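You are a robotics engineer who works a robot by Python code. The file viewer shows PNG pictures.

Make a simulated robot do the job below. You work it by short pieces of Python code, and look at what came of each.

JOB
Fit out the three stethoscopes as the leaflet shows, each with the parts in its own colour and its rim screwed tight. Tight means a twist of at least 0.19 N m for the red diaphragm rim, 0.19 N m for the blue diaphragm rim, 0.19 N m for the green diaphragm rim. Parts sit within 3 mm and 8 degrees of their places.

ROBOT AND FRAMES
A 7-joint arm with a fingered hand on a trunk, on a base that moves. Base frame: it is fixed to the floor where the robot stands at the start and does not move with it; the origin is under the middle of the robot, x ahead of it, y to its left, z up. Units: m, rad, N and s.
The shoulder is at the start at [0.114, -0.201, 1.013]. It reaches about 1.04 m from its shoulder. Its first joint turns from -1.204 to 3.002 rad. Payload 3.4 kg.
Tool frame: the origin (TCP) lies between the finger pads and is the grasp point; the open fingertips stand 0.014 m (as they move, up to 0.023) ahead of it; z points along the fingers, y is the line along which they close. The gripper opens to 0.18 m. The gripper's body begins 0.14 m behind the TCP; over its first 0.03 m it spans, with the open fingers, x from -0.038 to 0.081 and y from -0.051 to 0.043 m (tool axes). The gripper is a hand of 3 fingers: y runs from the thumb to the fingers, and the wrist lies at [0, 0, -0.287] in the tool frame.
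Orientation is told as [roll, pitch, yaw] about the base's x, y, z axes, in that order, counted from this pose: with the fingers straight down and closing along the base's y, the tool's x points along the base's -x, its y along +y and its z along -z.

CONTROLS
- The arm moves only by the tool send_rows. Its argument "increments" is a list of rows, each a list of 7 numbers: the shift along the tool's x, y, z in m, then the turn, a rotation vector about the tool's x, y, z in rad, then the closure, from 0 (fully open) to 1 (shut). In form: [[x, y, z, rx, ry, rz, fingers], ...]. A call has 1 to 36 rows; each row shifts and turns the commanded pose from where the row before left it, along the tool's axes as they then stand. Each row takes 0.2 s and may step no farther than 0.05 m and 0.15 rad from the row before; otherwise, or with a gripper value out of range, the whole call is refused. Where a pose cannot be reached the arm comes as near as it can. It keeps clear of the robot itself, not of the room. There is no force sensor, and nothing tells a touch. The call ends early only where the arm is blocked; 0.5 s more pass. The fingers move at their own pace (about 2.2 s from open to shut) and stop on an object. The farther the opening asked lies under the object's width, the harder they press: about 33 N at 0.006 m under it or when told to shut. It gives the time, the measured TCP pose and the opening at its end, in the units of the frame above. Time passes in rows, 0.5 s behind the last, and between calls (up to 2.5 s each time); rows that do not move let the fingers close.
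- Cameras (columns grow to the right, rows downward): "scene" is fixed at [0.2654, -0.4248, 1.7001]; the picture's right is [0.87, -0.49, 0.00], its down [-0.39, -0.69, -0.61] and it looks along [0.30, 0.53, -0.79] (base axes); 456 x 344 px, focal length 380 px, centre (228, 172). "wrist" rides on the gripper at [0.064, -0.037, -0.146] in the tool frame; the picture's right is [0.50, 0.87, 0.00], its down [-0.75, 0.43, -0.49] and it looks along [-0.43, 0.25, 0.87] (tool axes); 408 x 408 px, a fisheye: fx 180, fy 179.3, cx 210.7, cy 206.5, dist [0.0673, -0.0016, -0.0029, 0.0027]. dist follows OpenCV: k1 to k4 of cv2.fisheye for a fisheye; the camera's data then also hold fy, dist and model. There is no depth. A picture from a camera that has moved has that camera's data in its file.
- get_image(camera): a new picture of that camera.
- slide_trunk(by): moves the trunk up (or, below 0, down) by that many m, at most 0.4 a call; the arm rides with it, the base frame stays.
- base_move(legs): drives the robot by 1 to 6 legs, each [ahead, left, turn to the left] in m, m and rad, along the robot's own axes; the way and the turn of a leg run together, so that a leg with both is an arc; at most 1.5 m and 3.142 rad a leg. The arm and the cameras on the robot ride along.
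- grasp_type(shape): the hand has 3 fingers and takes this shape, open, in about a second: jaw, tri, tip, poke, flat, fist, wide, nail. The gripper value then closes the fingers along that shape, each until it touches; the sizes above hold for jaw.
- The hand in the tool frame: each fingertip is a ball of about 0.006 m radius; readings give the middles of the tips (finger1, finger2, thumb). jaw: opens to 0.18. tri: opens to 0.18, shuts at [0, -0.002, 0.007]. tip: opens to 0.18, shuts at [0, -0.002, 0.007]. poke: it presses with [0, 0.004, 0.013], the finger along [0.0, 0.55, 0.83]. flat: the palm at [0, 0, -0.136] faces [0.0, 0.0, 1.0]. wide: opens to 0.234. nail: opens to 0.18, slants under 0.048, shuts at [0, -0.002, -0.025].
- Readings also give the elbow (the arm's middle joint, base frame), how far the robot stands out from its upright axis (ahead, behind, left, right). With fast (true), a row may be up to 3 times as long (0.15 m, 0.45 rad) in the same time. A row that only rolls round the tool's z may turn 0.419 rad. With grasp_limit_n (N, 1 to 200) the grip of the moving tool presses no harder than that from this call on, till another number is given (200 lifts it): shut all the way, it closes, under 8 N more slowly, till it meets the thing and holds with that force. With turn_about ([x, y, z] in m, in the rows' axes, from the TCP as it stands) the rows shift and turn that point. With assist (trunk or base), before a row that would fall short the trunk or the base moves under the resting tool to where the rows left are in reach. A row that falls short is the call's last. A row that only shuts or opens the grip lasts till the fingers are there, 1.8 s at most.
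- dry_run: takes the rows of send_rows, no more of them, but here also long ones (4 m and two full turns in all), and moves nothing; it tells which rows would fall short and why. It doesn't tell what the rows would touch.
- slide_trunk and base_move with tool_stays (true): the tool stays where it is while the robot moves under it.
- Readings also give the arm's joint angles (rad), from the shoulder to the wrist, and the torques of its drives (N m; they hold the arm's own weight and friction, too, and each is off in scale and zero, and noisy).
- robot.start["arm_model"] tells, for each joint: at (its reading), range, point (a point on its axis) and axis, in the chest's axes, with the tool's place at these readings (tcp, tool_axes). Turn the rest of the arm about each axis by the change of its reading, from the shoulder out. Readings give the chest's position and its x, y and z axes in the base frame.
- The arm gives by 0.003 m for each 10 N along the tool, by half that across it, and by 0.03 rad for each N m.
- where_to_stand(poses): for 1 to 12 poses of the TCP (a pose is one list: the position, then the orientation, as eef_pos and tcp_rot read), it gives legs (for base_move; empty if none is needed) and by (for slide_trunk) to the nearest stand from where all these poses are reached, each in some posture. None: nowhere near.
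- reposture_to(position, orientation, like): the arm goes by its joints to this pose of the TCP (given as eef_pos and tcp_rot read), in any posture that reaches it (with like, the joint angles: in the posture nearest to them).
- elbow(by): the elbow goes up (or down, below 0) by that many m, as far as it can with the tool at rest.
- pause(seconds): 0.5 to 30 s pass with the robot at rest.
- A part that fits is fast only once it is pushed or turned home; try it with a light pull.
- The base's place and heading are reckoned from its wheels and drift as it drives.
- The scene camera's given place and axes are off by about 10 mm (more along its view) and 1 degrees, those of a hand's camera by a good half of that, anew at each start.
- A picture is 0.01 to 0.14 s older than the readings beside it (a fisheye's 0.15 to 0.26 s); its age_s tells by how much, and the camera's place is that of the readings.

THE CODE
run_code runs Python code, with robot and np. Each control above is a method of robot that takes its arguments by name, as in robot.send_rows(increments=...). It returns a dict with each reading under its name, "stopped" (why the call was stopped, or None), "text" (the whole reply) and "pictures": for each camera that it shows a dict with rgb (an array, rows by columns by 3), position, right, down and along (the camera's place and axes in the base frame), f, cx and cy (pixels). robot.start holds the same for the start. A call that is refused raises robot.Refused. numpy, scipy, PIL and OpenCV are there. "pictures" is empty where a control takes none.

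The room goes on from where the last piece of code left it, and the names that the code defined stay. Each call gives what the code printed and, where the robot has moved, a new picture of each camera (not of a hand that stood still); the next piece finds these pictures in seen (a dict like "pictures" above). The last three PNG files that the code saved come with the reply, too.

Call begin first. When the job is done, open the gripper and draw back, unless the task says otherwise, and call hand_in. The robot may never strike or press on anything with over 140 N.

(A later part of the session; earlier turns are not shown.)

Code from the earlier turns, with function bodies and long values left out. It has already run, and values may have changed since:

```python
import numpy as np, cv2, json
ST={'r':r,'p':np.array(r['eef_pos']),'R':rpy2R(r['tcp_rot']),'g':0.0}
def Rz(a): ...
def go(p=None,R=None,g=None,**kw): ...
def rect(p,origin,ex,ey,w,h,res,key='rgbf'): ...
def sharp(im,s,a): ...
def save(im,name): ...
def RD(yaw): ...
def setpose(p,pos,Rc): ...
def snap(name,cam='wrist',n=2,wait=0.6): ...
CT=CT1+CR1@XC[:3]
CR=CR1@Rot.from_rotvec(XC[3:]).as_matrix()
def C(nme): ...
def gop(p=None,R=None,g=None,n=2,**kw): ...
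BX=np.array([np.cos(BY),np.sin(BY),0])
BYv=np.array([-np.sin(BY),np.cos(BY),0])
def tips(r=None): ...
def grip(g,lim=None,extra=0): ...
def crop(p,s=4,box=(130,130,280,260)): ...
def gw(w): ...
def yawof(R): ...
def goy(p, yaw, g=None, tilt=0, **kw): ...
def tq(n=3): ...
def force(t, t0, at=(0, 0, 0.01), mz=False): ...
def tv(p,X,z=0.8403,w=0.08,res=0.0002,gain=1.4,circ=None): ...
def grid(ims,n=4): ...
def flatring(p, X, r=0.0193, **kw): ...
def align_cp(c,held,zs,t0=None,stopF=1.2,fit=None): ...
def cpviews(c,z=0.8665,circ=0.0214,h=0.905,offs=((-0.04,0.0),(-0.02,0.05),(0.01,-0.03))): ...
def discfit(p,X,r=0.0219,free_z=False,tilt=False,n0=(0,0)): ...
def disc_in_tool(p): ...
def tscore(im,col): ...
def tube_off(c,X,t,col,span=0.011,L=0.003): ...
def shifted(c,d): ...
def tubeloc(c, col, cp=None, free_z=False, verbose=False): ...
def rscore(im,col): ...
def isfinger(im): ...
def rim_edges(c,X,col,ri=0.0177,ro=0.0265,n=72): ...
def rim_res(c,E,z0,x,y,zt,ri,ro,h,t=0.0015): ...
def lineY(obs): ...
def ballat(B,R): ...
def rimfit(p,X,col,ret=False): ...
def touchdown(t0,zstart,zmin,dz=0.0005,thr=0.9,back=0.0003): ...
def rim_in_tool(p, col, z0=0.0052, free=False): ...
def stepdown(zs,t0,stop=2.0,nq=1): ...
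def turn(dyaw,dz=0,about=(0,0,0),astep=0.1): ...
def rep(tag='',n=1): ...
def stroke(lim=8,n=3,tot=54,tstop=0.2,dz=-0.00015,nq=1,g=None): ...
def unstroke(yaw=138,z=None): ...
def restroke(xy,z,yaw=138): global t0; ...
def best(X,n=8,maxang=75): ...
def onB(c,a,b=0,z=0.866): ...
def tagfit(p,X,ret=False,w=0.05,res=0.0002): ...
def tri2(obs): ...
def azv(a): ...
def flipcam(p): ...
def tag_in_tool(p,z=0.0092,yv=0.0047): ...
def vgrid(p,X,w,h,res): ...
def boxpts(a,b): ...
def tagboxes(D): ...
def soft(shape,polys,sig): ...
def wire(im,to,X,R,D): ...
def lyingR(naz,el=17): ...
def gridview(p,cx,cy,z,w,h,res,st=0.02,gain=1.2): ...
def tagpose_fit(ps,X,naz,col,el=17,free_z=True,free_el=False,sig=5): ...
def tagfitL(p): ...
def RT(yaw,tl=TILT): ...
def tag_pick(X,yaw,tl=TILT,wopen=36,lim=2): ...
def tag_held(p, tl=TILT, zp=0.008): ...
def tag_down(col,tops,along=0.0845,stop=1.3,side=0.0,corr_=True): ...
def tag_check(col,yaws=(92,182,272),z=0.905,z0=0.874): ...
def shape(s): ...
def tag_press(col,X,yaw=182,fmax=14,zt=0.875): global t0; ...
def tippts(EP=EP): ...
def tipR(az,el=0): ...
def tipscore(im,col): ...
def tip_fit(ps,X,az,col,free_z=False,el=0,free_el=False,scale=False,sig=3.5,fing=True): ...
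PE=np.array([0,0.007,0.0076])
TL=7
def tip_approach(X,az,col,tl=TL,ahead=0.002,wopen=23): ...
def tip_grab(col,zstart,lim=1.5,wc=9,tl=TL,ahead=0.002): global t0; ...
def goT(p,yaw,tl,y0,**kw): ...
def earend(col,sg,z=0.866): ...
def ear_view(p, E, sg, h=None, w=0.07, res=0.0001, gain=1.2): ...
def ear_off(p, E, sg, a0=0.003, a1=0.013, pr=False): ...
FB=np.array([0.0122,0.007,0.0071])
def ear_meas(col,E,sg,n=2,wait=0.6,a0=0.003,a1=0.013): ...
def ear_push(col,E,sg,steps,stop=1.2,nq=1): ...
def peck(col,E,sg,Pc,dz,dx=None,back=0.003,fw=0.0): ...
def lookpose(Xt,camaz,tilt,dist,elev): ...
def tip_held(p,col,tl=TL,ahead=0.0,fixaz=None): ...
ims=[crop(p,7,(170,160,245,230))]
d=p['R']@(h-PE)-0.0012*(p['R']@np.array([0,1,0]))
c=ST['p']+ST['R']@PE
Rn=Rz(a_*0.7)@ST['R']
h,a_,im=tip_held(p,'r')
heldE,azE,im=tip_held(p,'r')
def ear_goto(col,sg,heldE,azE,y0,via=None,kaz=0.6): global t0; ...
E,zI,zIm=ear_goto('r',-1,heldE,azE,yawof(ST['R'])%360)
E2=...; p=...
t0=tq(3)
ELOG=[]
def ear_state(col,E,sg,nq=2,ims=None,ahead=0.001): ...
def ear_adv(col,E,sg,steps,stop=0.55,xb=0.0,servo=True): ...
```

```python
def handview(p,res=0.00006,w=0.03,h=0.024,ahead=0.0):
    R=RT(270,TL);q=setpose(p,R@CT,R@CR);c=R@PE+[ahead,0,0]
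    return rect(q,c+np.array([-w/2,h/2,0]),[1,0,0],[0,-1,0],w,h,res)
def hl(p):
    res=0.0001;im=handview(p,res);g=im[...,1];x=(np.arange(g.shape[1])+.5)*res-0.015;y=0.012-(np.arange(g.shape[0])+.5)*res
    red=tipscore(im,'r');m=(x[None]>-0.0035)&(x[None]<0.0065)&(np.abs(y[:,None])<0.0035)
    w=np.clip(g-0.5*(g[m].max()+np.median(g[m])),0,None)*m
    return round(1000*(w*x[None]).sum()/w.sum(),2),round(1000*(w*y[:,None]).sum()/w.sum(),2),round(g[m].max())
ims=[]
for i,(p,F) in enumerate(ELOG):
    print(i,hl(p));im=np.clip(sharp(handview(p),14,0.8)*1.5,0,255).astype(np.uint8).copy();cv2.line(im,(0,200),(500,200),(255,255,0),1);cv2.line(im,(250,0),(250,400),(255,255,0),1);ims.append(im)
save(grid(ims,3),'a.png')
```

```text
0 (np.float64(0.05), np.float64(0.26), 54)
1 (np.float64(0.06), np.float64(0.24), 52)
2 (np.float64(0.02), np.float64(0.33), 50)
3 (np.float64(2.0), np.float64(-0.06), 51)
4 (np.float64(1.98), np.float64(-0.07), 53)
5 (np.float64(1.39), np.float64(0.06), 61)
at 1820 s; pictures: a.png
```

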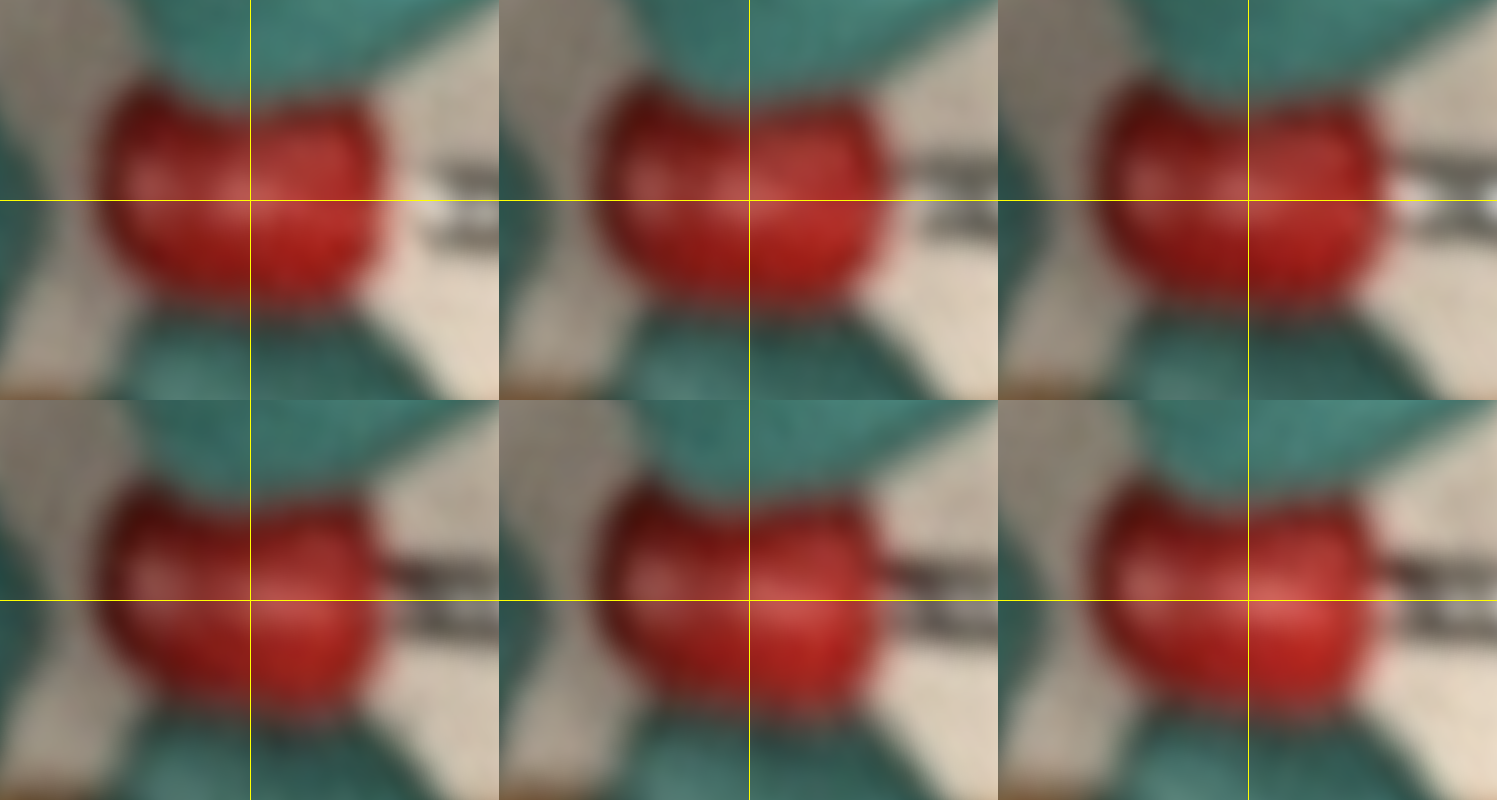

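```python
go(ST['p']+BYv*0.0012+BX*0.0008,quiet=True);ims=[];ear_state('r',E,-1,ims=ims);print(hl(ELOG[-1][0]))
for s in [0.0005]*5+[0.001]*8:
    go(ST['p']-BYv*s,quiet=True,step=0.002);F,dx,dep,h=ear_state('r',E,-1,ims=ims);print('    ',hl(ELOG[-1][0]))
    if F[0]>0.6: break
save(grid(ims[-8:],4),'a.png')
```

```text
#6 depth meas 0.4 cmd 0.8 dx -1.0 z 0.8674 Fax 0.5 Fx -0.6 Fz -0.3 in hand [-0.9  0.1] az -14.6 w 13.8
(np.float64(1.79), np.float64(-0.75), 62)
#7 depth meas 0.4 cmd 1.3 dx -0.9 z 0.8674 Fax 0.5 Fx -0.5 Fz -0.2 in hand [-0.9  0.1] az -13.9 w 13.8
     (np.float64(1.88), np.float64(-0.77), 60)
#8 depth meas 0.4 cmd 1.9 dx -1.0 z 0.8674 Fax 0.3 Fx -0.5 Fz 0.1 in hand [-0.8  0.2] az -14.5 w 13.8
     (np.float64(1.87), np.float64(-0.77), 61)
#9 depth meas 0.2 cmd 1.4 dx -0.7 z 0.8678 Fax 1.4 Fx -0.1 Fz 0.2 in hand [-1.8  0.6] az -13.1 w 13.1
     (np.float64(2.38), np.float64(-1.27), 71)
at 1826 s; pictures: scene, wrist, a.png
```

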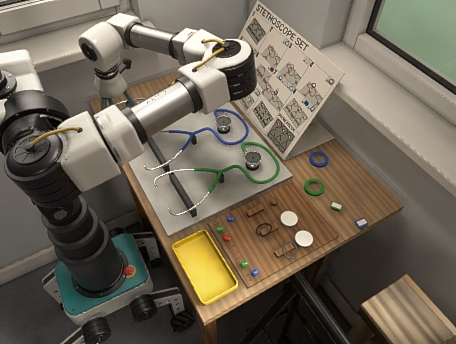

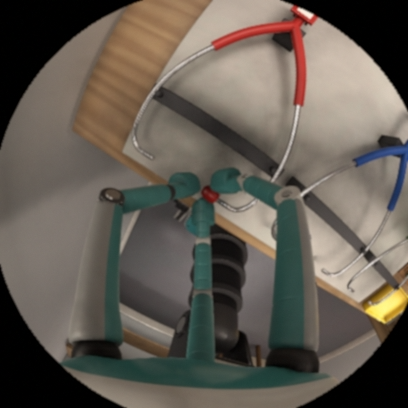

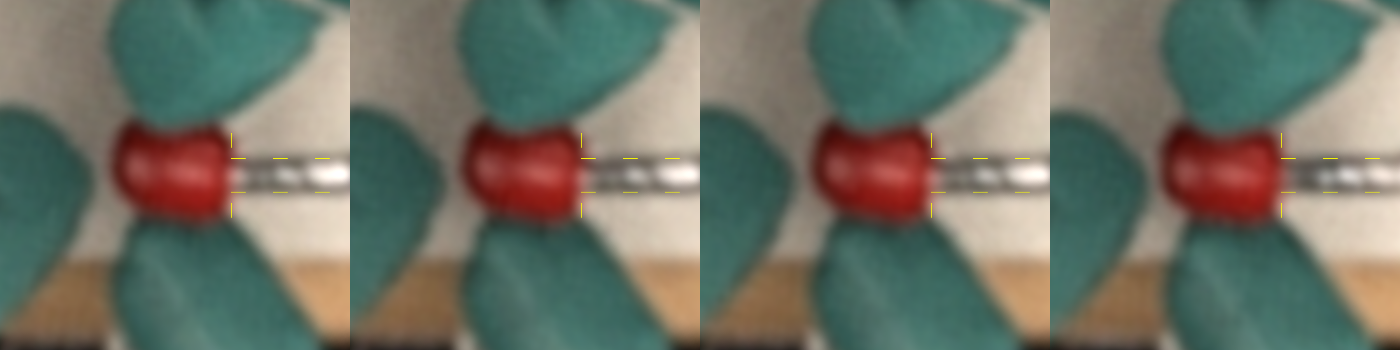

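```python
ims=[]
for d in ([-0.0005,0,0.0006],[-0.0005,0,0.0006],[0,0,0.0005]):
    go(ST['p']+d,quiet=True);ear_state('r',E,-1,ims=ims);h_=hl(ELOG[-1][0]);print('    ',h_)
    if h_[0]<0.2: break
save(grid(ims[-8:],4),'a.png')
```

```text
#10 depth meas 0.3 cmd 1.5 dx -0.6 z 0.8678 Fax 1.3 Fx -0.2 Fz -0.4 in hand [-1.7  0.4] az -10.3 w 13.1
     (np.float64(2.04), np.float64(-1.11), 68)
#11 depth meas 1.1 cmd 1.8 dx 0.3 z 0.8689 Fax 0.8 Fx 0.2 Fz -0.2 in hand [-1.4  0.8] az -7.6 w 13.6
     (np.float64(-0.24), np.float64(0.2), 66)
at 1829 s; pictures: scene, wrist, a.png
```

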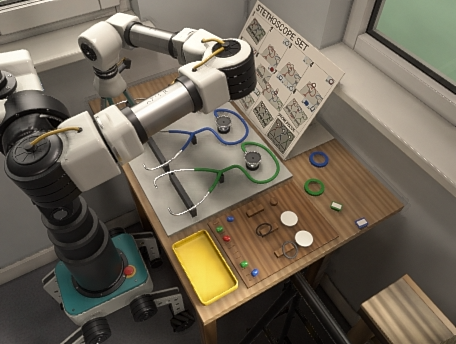

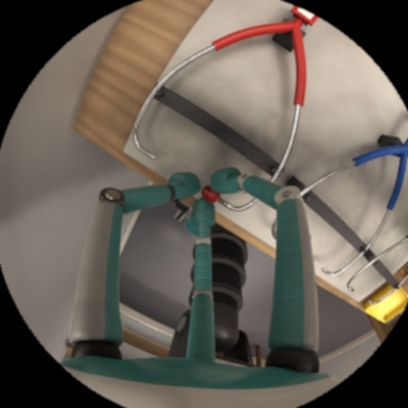

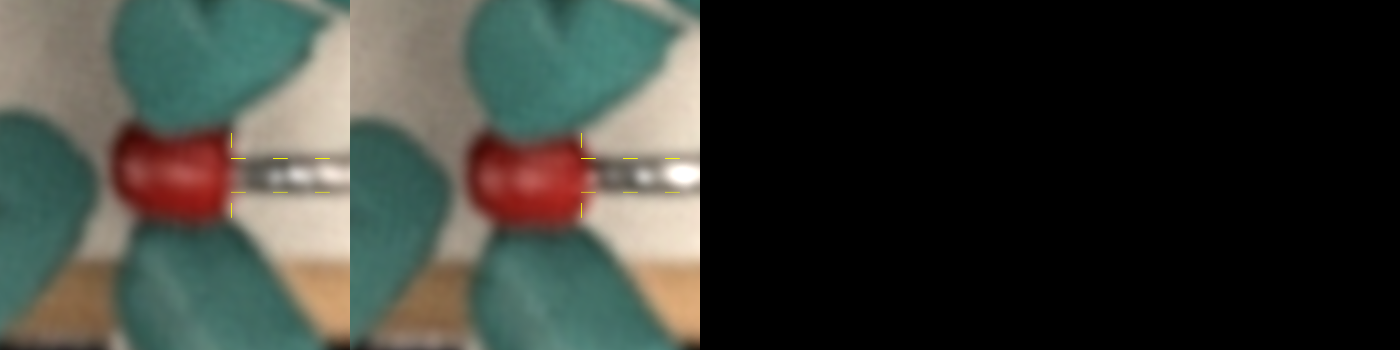

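```python
ims=[]
for s in [0.0007]*3+[0.001]*8:
    go(ST['p']-BYv*s,quiet=True,step=0.002);F,dx,dep,h=ear_state('r',E,-1,ims=ims);print('    ',hl(ELOG[-1][0]))
    if h[0]<-0.0027 or F[0]>2.5: break
save(grid(ims[-8:],4),'a.png')
```

```text
#12 depth meas 0.8 cmd 2.2 dx 0.2 z 0.8681 Fax 1.0 Fx -0.0 Fz 0.0 in hand [-1.6  0.5] az -8.1 w 13.6
     (np.float64(-0.4), np.float64(0.11), 58)
#13 depth meas 1.1 cmd 1.7 dx -0.0 z 0.8684 Fax 1.7 Fx -0.3 Fz -0.2 in hand [-2.9  0.7] az -8.8 w 13.2
     (np.float64(6.16), np.float64(-2.29), 98)
at 1832 s; pictures: scene, wrist, a.png
```

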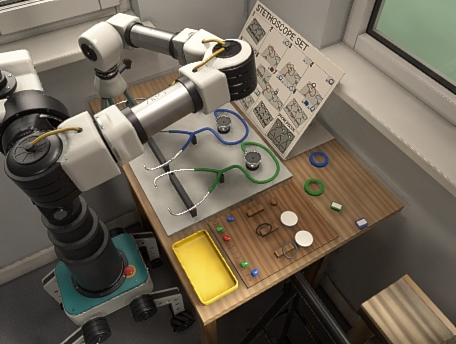

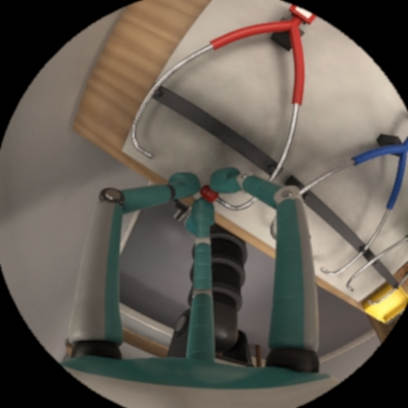

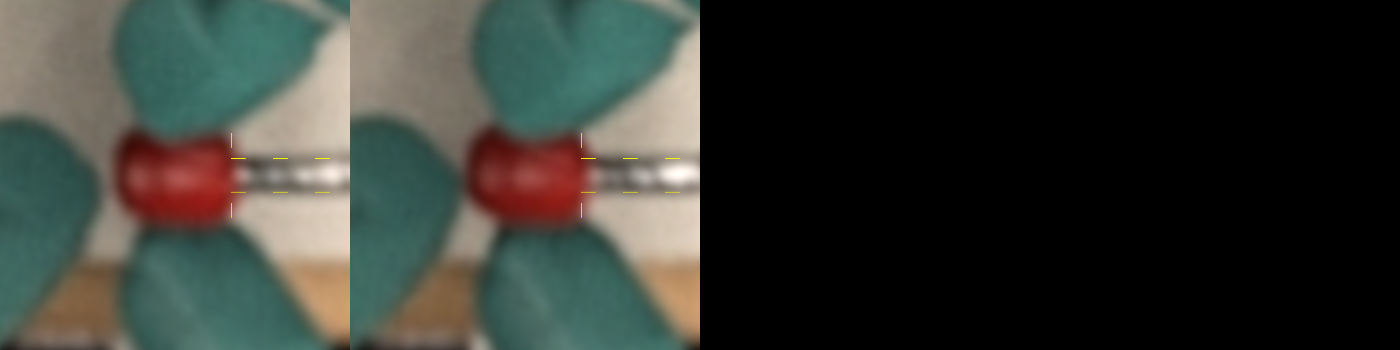

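```python
ims=[]
grip(gw(8),4);F,dx,dep,h=ear_state('r',E,-1,ims=ims,ahead=0.003);print(tips())
for s in [0.0006]*4:
    go(ST['p']-BYv*s,quiet=True,step=0.002);F,dx,dep,h=ear_state('r',E,-1,ims=ims,ahead=0.003);print(tips())
    if h[0]<-0.0045 or F[0]>5: break
save(grid(ims[-8:],4),'a.png')
```

```text
#14 depth meas 1.4 cmd 1.9 dx -0.2 z 0.8684 Fax 1.6 Fx -0.2 Fz -0.2 in hand [-2.6  0.9] az -10.0 w 11.9
w 0.0119 r [13.1 10.   8.8] z [7.3 6.5 6.3]
#15 depth meas 1.6 cmd 2.7 dx -0.1 z 0.8684 Fax 1.5 Fx -0.2 Fz 0.4 in hand [-2.5  0.8] az -9.1 w 11.5
w 0.0115 r [13.1 10.4  8.8] z [7.3 7.2 6.3]
#16 depth meas 0.7 cmd 2.7 dx -0.0 z 0.8684 Fax 2.5 Fx 0.3 Fz 0.6 in hand [-3.   0.8] az -12.0 w 11.6
w 0.0116 r [13.1 10.3  9.5] z [7.3 6.8 5.8]
#17 depth meas 0.8 cmd 3.3 dx -0.0 z 0.8684 Fax 2.0 Fx 0.5 Fz 0.2 in hand [-3.1  0.8] az -9.0 w 12.2
w 0.0122 r [11.4 10.3  9.9] z [7.  6.8 6.4]
#18 depth meas 2.0 cmd 3.5 dx 0.3 z 0.8691 Fax 2.8 Fx 0.8 Fz -0.3 in hand [-3.4  1. ] az -4.4 w 12.6
w 0.0126 r [12.7 10.3  9.9] z [6.9 6.8 6.4]
at 1840 s; pictures: scene, wrist, a.png
```

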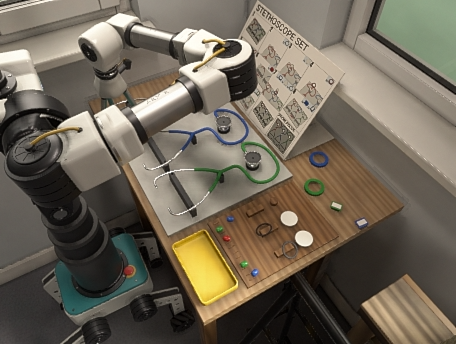

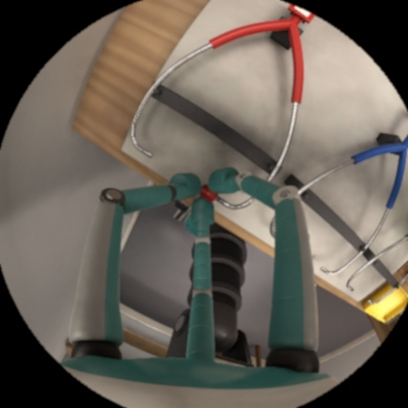

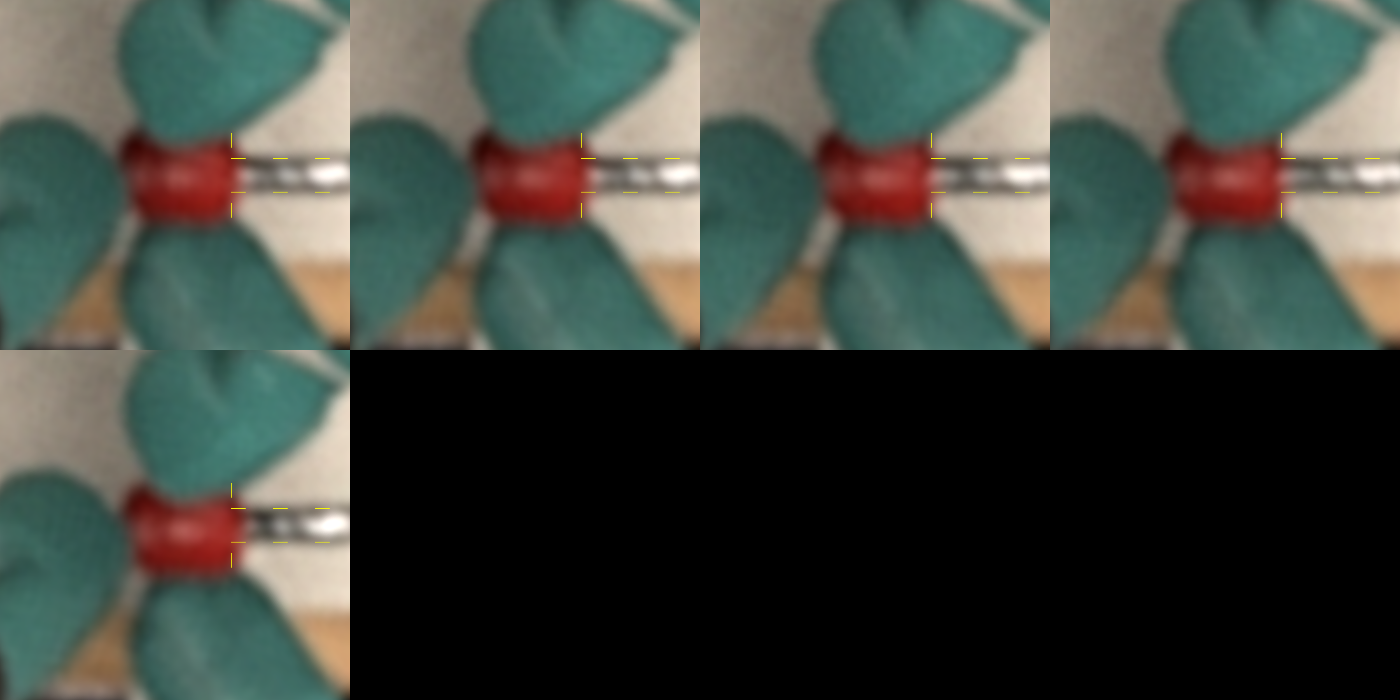

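```python
ims=[]
grip(gw(8),8);F,dx,dep,h=ear_state('r',E,-1,ims=ims,ahead=0.003);print(tips())
for s in [0.0007]*6:
    go(ST['p']-BYv*s,quiet=True,step=0.002);F,dx,dep,h=ear_state('r',E,-1,ims=ims,ahead=0.003);print(tips())
    if h[0]<-0.005 or F[0]>7: break
save(grid(ims[-8:],4),'a.png')
```

```text
#19 depth meas 2.6 cmd 4.5 dx 0.1 z 0.8692 Fax 3.2 Fx 0.9 Fz -0.0 in hand [-2.4  1.2] az -9.0 w 12.0
w 0.0120 r [12.1 10.3  6.8] z [5.8 6.8 5.8]
#20 depth meas 2.6 cmd 4.9 dx -0.3 z 0.8684 Fax 3.4 Fx 0.5 Fz -0.3 in hand [-2.7  0.9] az -11.8 w 10.8
w 0.0108 r [11.7 11.1  8.5] z [6.  6.9 6.7]
#21 depth meas 3.1 cmd 5.8 dx -0.3 z 0.8688 Fax 2.9 Fx 0.6 Fz 0.2 in hand [-2.5  1.2] az -9.7 w 10.7
w 0.0107 r [11.7 11.1  8.5] z [6.  6.9 6.7]
#22 depth meas 2.2 cmd 6.0 dx -0.4 z 0.8698 Fax 4.2 Fx 0.2 Fz 0.6 in hand [-3.   1.5] az -9.9 w 10.4
w 0.0104 r [11.7  8.9  8.5] z [6.  7.2 6.7]
#23 depth meas 3.1 cmd 6.6 dx -0.3 z 0.8692 Fax 4.8 Fx -0.1 Fz 1.0 in hand [-3.1  1.6] az -5.2 w 9.8
w 0.0098 r [11.9  8.9  9.1] z [5.1 7.2 7. ]
#24 depth meas 3.5 cmd 7.2 dx -0.4 z 0.8690 Fax 4.7 Fx -0.2 Fz 0.9 in hand [-3.2  1.7] az -6.7 w 9.8
w 0.0098 r [11.9  8.9  9.1] z [5.1 7.2 7. ]
#25 depth meas 3.6 cmd 7.5 dx -0.3 z 0.8690 Fax 5.6 Fx 0.5 Fz 1.5 in hand [-3.6  1.6] az -8.1 w 10.2
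w 0.0102 r [11.9  9.4  9.1] z [5.1 7.5 7. ]
at 1850 s; pictures: scene, wrist, a.png
```

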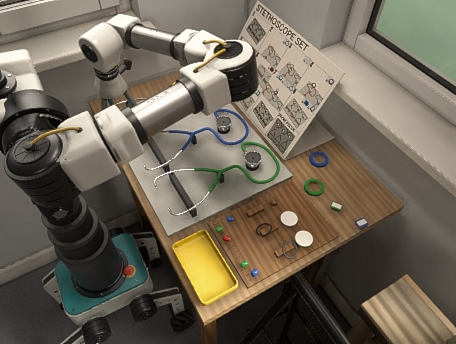

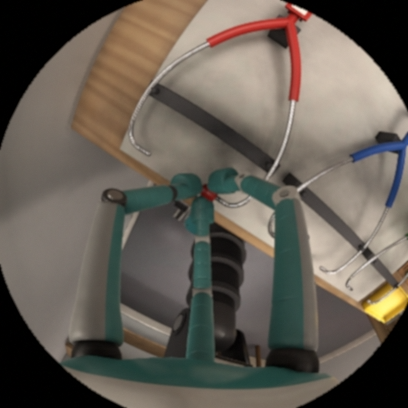

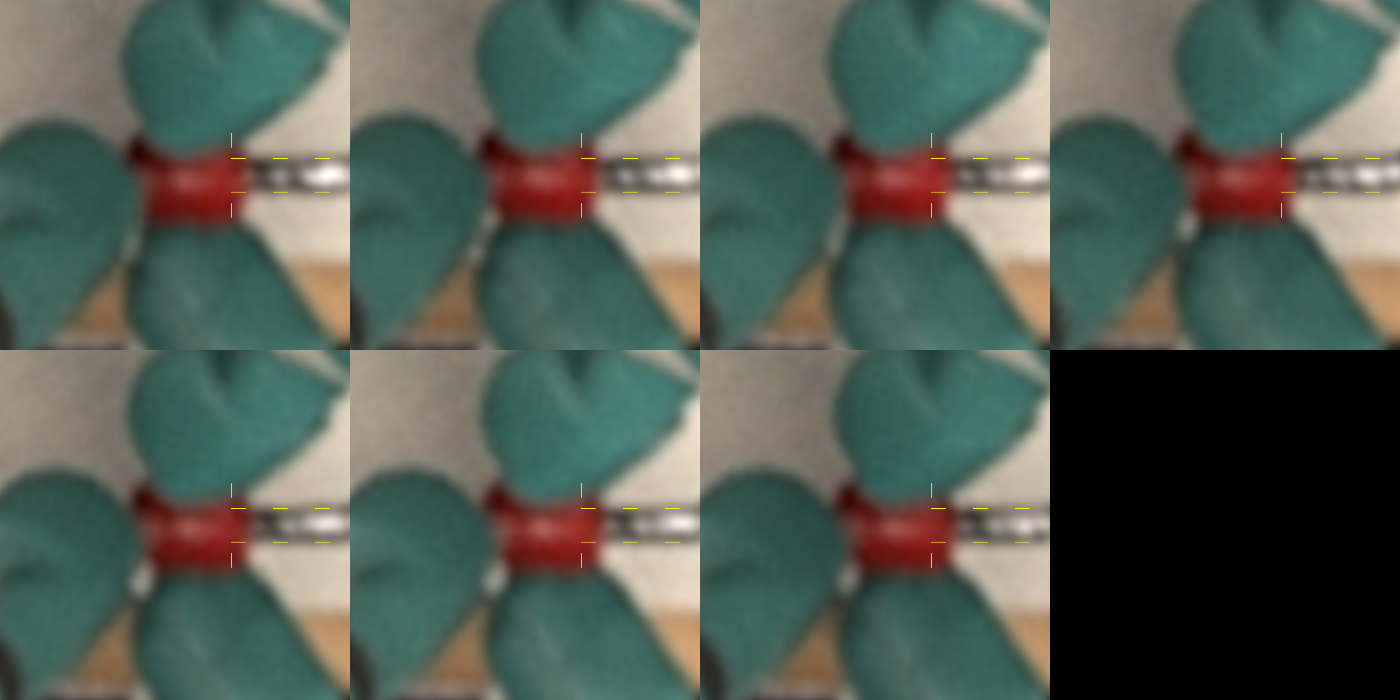

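```python
ims=[]
grip(gw(8),14);F,dx,dep,h=ear_state('r',E,-1,ims=ims,ahead=0.003);print(tips())
for s in [0.0008]*7:
    go(ST['p']-BYv*s+[0,0,0.0002*np.clip(F[2],-1,1)],quiet=True,step=0.002);F,dx,dep,h=ear_state('r',E,-1,ims=ims,ahead=0.003);print(tips())
    if h[0]<-0.006 or F[0]>12: break
save(grid(ims[-8:],4),'a.png')
```

```text
#26 depth meas 6.0 cmd 10.3 dx 2.8 z 0.8698 Fax 6.0 Fx 0.5 Fz 3.3 in hand [-0.9 -1.4] az 39.4 w 11.1
w 0.0111 r [10.2  8.6  6.7] z [6.2 6.1 4.8]
#27 depth meas 5.3 cmd 10.4 dx 3.1 z 0.8698 Fax 5.9 Fx 0.7 Fz 3.3 in hand [-1.7 -1.7] az 43.9 w 11.3
w 0.0113 r [10.2  8.6  6.7] z [6.2 6.1 4.8]
#28 depth meas 8.5 cmd 13.6 dx 0.6 z 0.8695 Fax 8.2 Fx -0.5 Fz 1.6 in hand [0.8 0.1] az 21.7 w 10.5
w 0.0105 r [9.1 9.2 7.9] z [5.3 5.3 4.8]
#29 depth meas 5.1 cmd 10.6 dx 3.8 z 0.8696 Fax 9.4 Fx 0.5 Fz 1.3 in hand [-3.2 -2.8] az 50.5 w 10.4
w 0.0104 r [10.8  8.3  7.9] z [5.8 6.1 4.8]
#30 depth meas 5.2 cmd 11.4 dx 3.7 z 0.8696 Fax 9.2 Fx 0.2 Fz 1.4 in hand [-3.2 -2.6] az 51.0 w 10.6
w 0.0106 r [10.8  8.3  7.3] z [5.8 6.1 6.1]
#31 depth meas 5.9 cmd 11.8 dx 4.1 z 0.8696 Fax 10.5 Fx -0.7 Fz 1.2 in hand [-3.6 -3.1] az 54.1 w 10.5
w 0.0105 r [10.7  8.3  8.2] z [6.5 6.1 6.9]
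#32 depth meas 5.3 cmd 11.9 dx 3.6 z 0.8710 Fax 11.1 Fx -0.5 Fz 0.1 in hand [-4.3 -2.3] az 49.7 w 10.5
w 0.0105 r [11.   7.5  8.2] z [5.9 5.3 6.9]
#33 depth meas 5.6 cmd 12.7 dx 4.0 z 0.8709 Fax 11.8 Fx -0.5 Fz 0.7 in hand [-4.2 -2.5] az 54.4 w 10.5
w 0.0105 r [11.   7.5  8.2] z [5.9 5.3 6.9]
at 1863 s; pictures: scene, wrist, a.png
```

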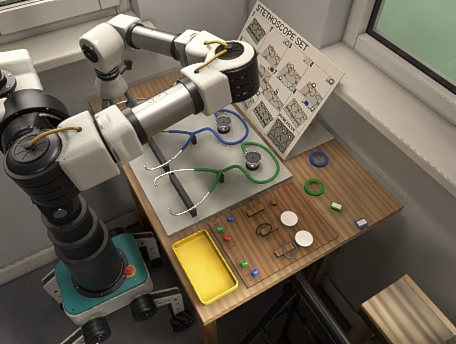

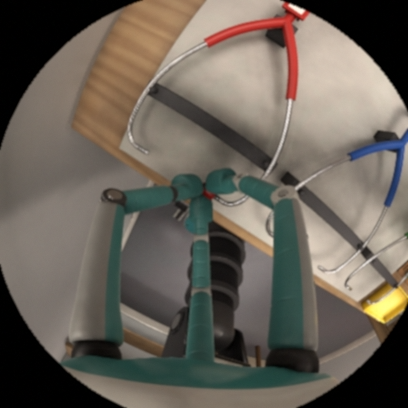

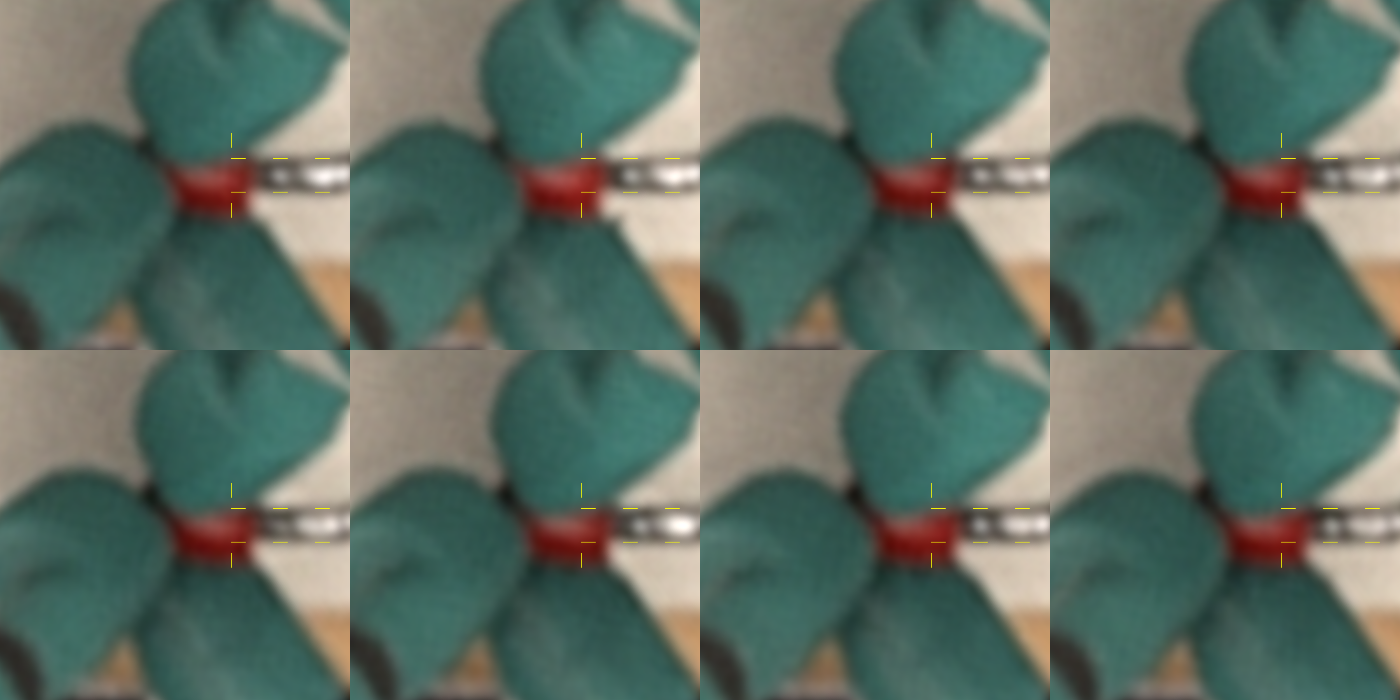

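```python
ims=[]
for s,lim in ((0.0015,None),(0.001,8),(0.001,5),(0.001,3),(0.001,1.8),(0.001,None),(0.001,None)):
    go(ST['p']+BYv*s,quiet=True,step=0.002)
    if lim: grip(gw(9),lim)
    F,dx,dep,h=ear_state('r',E,-1,ims=ims,ahead=0.003);print(tips())
    if F[0]<0.3 and lim is None: break
save(grid(ims[-8:],4),'a.png')
```

```text
#34 depth meas 5.7 cmd 11.6 dx 4.4 z 0.8711 Fax 8.9 Fx -0.5 Fz 1.7 in hand [-3.9 -3. ] az 55.2 w 10.5
w 0.0105 r [10.4  8.1  8.2] z [6.1 6.  6.9]
#35 depth meas 5.0 cmd 9.4 dx 0.1 z 0.8709 Fax 6.6 Fx -0.8 Fz 1.8 in hand [-4.9  1. ] az 10.7 w 10.4
w 0.0104 r [10.4  9.4  8.9] z [6.1 5.9 6.4]
#36 depth meas 5.6 cmd 7.9 dx -0.8 z 0.8718 Fax 5.4 Fx -0.1 Fz 2.4 in hand [-5.2  2.5] az -6.6 w 10.9
w 0.0109 r [10.4  9.4  9.4] z [6.1 5.9 5.1]
#37 depth meas 6.0 cmd 7.7 dx -0.7 z 0.8715 Fax 3.9 Fx -0.8 Fz 3.4 in hand [-4.5  1.8] az -2.2 w 11.2
w 0.0112 r [10.4 10.2 10.1] z [6.1 5.4 7. ]
#38 depth meas 5.7 cmd 6.8 dx -0.6 z 0.8711 Fax 3.3 Fx -1.1 Fz 2.2 in hand [-4.4  1.5] az -4.0 w 11.3
w 0.0113 r [11.6 10.4 10.1] z [5.9 7.4 7. ]
#39 depth meas 5.0 cmd 6.5 dx -0.6 z 0.8714 Fax 1.8 Fx -0.7 Fz 2.1 in hand [-3.7  1.4] az -4.9 w 12.0
w 0.0120 r [11.8 10.7 10.1] z [7.3 5.8 7. ]
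#40 depth meas 5.2 cmd 6.1 dx -0.7 z 0.8712 Fax 1.0 Fx -0.3 Fz 2.4 in hand [-3.1  1.7] az -0.6 w 11.5
w 0.0115 r [11.8 10.5 10.1] z [7.3 6.9 7. ]
at 1876 s; pictures: scene, wrist, a.png
```

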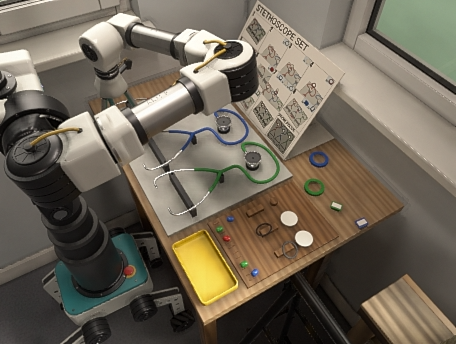

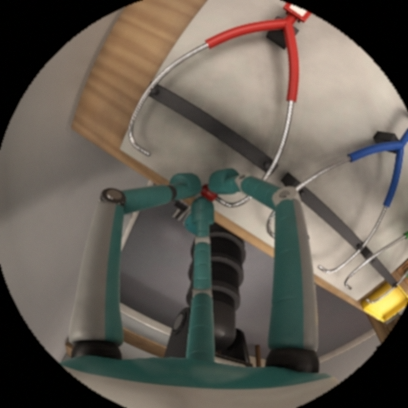

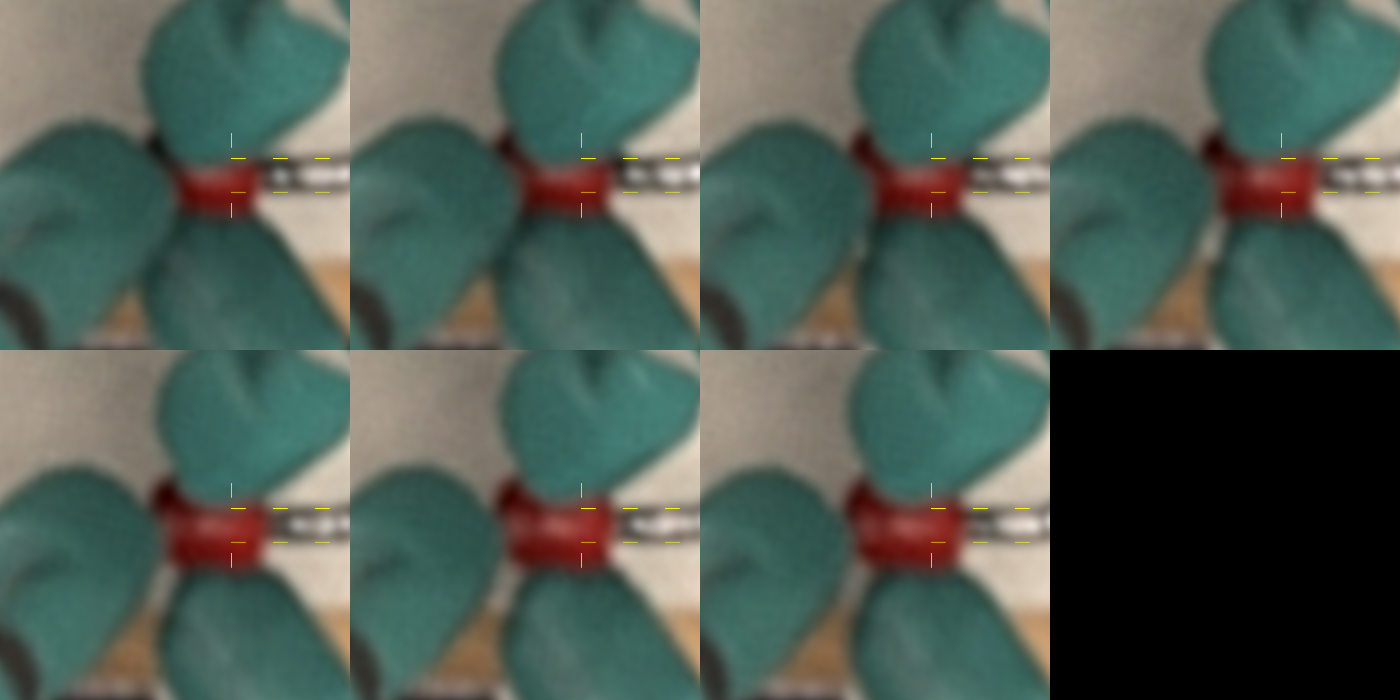

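```python
go(ST['p']+[0,0,0.0006],quiet=True)
grip(gw(30),1.8);print(tips(),np.round(force(tq(2),t0,at=PE),1))
p=C(snap('en0',n=3));X,az,_,ims,_,rm=tip_fit([p],E+BYv*0.004,-88,'r');print(X,az,'depth',0.0088-(X-E)@BYv,'dx',(X-E)@BX, ear_off(p,E,-1,0.008,0.015))
save(np.hstack([ear_view(p,E,-1,gain=1.4)[50:450],ims[0]]),'a.png')
```

```text
w 0.0282 r [20.5 20.9 21.3] z [7.2 8.6 6.6] [0. 0. 0.]
[0.3814 0.4669 0.8668] -91.96753294877067 depth 0.0053620866393905755 dx 0.000596202174853147 0.0004999999999999996
at 1879 s; pictures: scene, wrist, a.png
```

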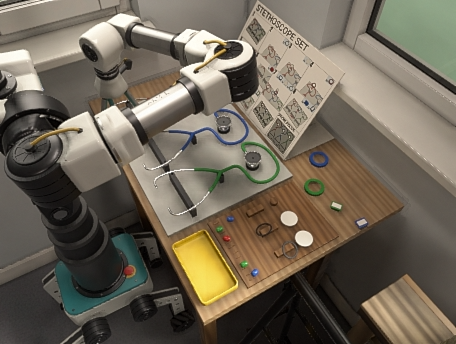

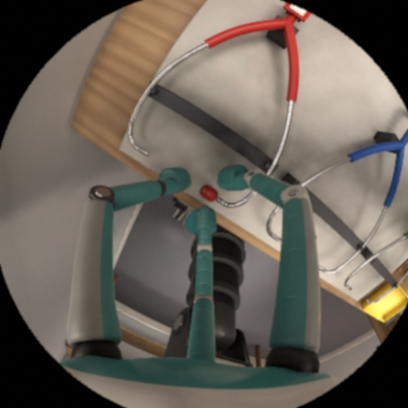

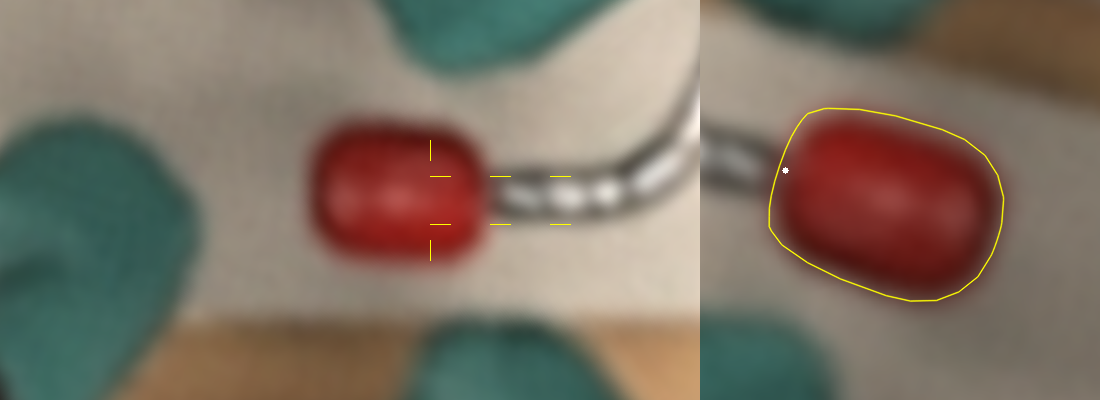

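```python
def ear_poke(col,E,sg,dep0,fmax=20,zt=0.8672):
    global t0
    yaw=181.76 if sg<0 else 1.76;R=RD(yaw);y0=yawof(ST['R']);y0=(y0+50)%360-50
    go([*ST['p'][:2],0.915],quiet=True,step=0.008);shape('poke');grip(0,200)
    B=E-sg*BYv*(0.0176-dep0+0.0056+0.003);B[2]=zt
    go([B[0],B[1],0.90],R,quiet=True);gop([B[0],B[1],zt+0.0073],R,step=0.006)
    for i in range(2):
        p=C(snap('a'));X,az,_,ims,_,rm=tip_fit([p],E-sg*BYv*(0.0088-dep0),90*sg+1.76,col);dx=(X-p['P'])@BX;print('dx %.1f z %.4f'%(1000*dx,p['P'][2]),'depth %.1f'%(1000*(0.0088+sg*(X-E)@BYv)),ST['r']['fingertips'][2])
        go(ST['p']+BX*dx*0.7+[0,0,0.5*(zt+0.0073-p['P'][2])],quiet=True)
    t0=tq(3);return ear_poke2(col,E,sg,dep0,fmax)
def ear_poke2(col,E,sg,dep0,fmax,n=18):
    ims=[];dep=dep0
    for i in range(n):
        go(ST['p']+sg*BYv*0.001,quiet=True,step=0.002,tol=0.02);F=force(tq(1),t0,at=(0,0,0.007));p=C(snap('a',wait=0))
        X,az,_,_,_,rm=tip_fit([p],E-sg*BYv*(0.0088-dep),90*sg+1.76,col);dep=0.0088+sg*(X-E)@BYv
        print('depth %.1f az %.1f'%(1000*dep,az),'Fax %.1f Fx %.1f Fz %.1f'%(-sg*F@BYv,F@BX,F[2]),'TCP %.1f z %.4f'%(1000*sg*(p['P']-E)@BYv,p['P'][2]),np.round(1000*np.array(ST['r']['fingertips'][2]),1))
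        ims.append(cv2.resize(ear_view(p,E,sg,w=0.05,gain=1.4),None,fx=0.7,fy=0.7))
        if -sg*F@BYv>fmax or abs(F[2])>6+0.3*abs(F@BYv) or abs(F@BX)>4+0.3*abs(F@BYv): break
    save(grid(ims[-12:],4),'a.png');return dep
dep=ear_poke('r',E,-1,0.0054,fmax=18)
```

```text
gop [0.3803 0.4842 0.8745] [array([-0.5,  0.2, -0.4]), array([0.8, 1.1, 1. ])] [ 0.08 -0.02 -0.07] q [ 1.82 -0.14 -1.69  1.91 -1.48  1.39  0.44]
dx 0.4 z 0.8749 depth 5.4 [-0.0001, 0.0004, 0.0073]
dx 0.4 z 0.8739 depth 5.4 [-0.0001, 0.0004, 0.0073]
depth 5.4 az -88.2 Fax 0.0 Fx -0.1 Fz -0.3 TCP -19.2 z 0.8747 [-0.1  0.4  7.3]
depth 5.4 az -88.2 Fax 0.1 Fx -0.0 Fz -0.2 TCP -20.1 z 0.8740 [-0.1  0.4  7.3]
depth 5.4 az -88.2 Fax 0.5 Fx -0.1 Fz -0.0 TCP -16.8 z 0.8744 [-0.1  0.4  7.3]
depth 5.4 az -88.2 Fax 1.0 Fx 0.1 Fz 1.0 TCP -16.5 z 0.8744 [-0.2 -0.1  7.9]
depth 5.4 az -88.2 Fax 1.7 Fx 0.3 Fz -0.2 TCP -16.5 z 0.8744 [-0.2 -0.1  7.9]
depth 5.4 az -88.2 Fax 2.6 Fx -0.1 Fz 0.7 TCP -16.2 z 0.8740 [-0.4 -1.   7.7]
depth 5.4 az -88.2 Fax 4.0 Fx 0.2 Fz 0.1 TCP -14.5 z 0.8741 [-0.4 -1.   7.7]
depth 5.4 az -88.2 Fax 5.2 Fx 0.0 Fz -0.4 TCP -14.5 z 0.8743 [-0.4 -1.   7.7]
depth 5.4 az -88.2 Fax 6.9 Fx 0.1 Fz 0.5 TCP -14.2 z 0.8734 [-0.4 -1.   7.7]
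depth 5.4 az -88.2 Fax 7.1 Fx -0.1 Fz -0.4 TCP -14.0 z 0.8736 [0.  0.6 7.2]
depth 5.4 az -88.2 Fax 7.3 Fx -0.3 Fz -1.7 TCP -13.3 z 0.8742 [0.1 0.8 6.2]
depth 5.4 az -88.2 Fax 6.9 Fx -0.1 Fz 0.2 TCP -12.0 z 0.8741 [0.  0.  7.1]
depth 4.6 az -1.3 Fax 7.4 Fx 0.1 Fz 0.5 TCP -11.7 z 0.8738 [-0.9 -0.7  8. ]
depth 6.8 az -170.0 Fax 7.9 Fx -0.4 Fz 0.1 TCP -10.1 z 0.8731 [ 0.5 -1.   8.3]
depth 7.0 az -138.7 Fax 9.0 Fx -0.2 Fz -0.7 TCP -10.1 z 0.8733 [ 0.  -1.4  6.5]
depth 8.7 az -118.6 Fax 10.3 Fx -0.1 Fz -0.2 TCP -9.8 z 0.8741 [-0.3 -1.1  8.9]
depth 7.4 az -170.4 Fax 11.4 Fx -0.0 Fz 1.3 TCP -9.5 z 0.8738 [-0.3 -1.1  8.9]
depth 6.5 az -165.5 Fax 13.7 Fx -0.6 Fz -0.8 TCP -9.8 z 0.8745 [-0.3 -1.1  8.9]
at 1910 s; pictures: scene, wrist, a.png
```

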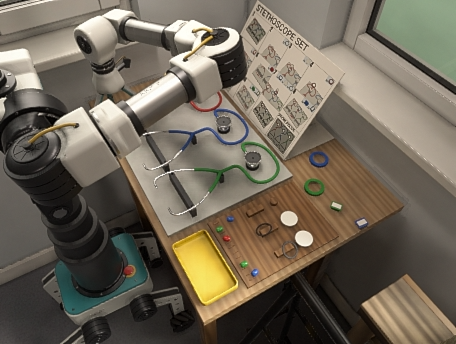

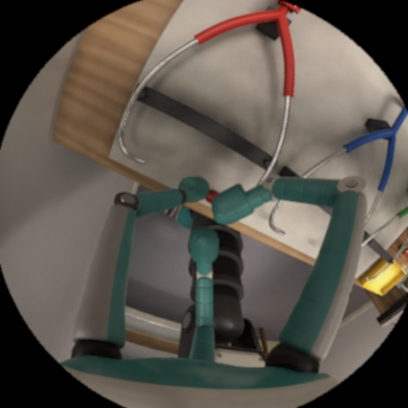

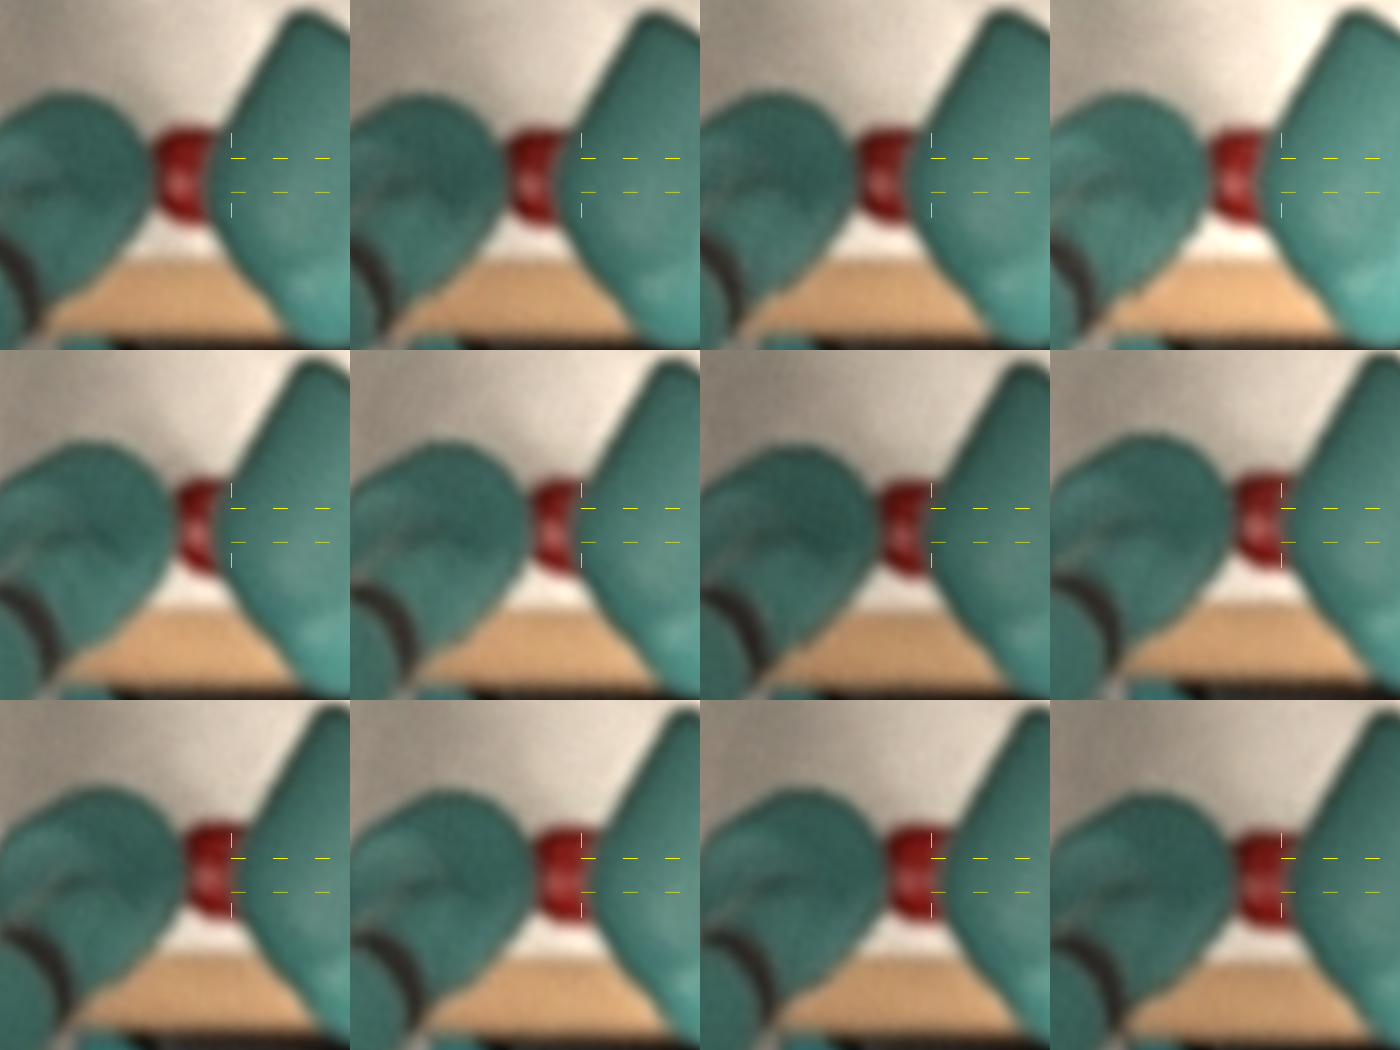

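```python
def ear_poke2(col,E,sg,dep0,fmax,n=26):
    out=[]
    for i in range(n):
        go(ST['p']+sg*BYv*0.001,quiet=True,step=0.002,tol=0.025);F=force(tq(1),t0,at=(0,0,0.007));p=C(snap('a',wait=0,n=1))
        out.append('%.1f:%.1f(%.1f,%.1f)'%(1000*sg*(p['P']-E)@BYv,-sg*F@BYv,F@BX,F[2]))
        if -sg*F@BYv>fmax or abs(F[2])>4+0.3*abs(F@BYv) or abs(F@BX)>3+0.3*abs(F@BYv): break
    print('TCP mm:F  ',' '.join(out))
def ear_done(col,sg,E):
    B=E-sg*BYv*0.024;go([*(ST['p']-sg*BYv*(sg*(ST['p']-B)@BYv))[:2],ST['p'][2]],quiet=True,step=0.004,tol=0.025)
    go([*ST['p'][:2],0.915],quiet=True,step=0.008);shape('jaw');grip(gw(60),3)
def ear_check(col,sgs,yaws=(182,92,2)):
    M=onB(col,0.2785,z=0.90);ps=[]
    for yaw in yaws:
        goy(M+[0,0,0],yaw,quiet=True);ps.append(C(snap('ec%s%d'%(col,yaw),wait=0.8)))
    out=[]
    for sg in sgs:
        E=earend(col,sg,0.8668);X,az,_,ims,_,rm=tip_fit(ps,E,90*sg+1.76,col,free_z=True)
        print(col,sg,X,'depth %.1f dx %.1f az off %.1f rms %.2f'%(1000*(0.0088+sg*(X-E)@BYv),1000*(X-E)@BX,az-90*sg-1.76,rm))
    save(np.hstack([tv(p,M,z=0.8668,w=0.15,res=0.00027,gain=1.2) for p in ps]),'a.png')
ear_poke2('r',E,-1,0.009,17.5)
ear_done('r',-1,E)
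ear_check('r',[-1],yaws=(182,270,60))
```

```text
TCP mm:F   -9.8:14.9(-0.5,0.1) -8.3:16.8(0.1,0.1) -7.8:17.6(-0.2,-0.1)
r -1 [0.3809 0.4627 0.8697] depth 9.5 dx 0.0 az off -1.0 rms 0.17
at 1935 s; pictures: scene, wrist, a.png
```

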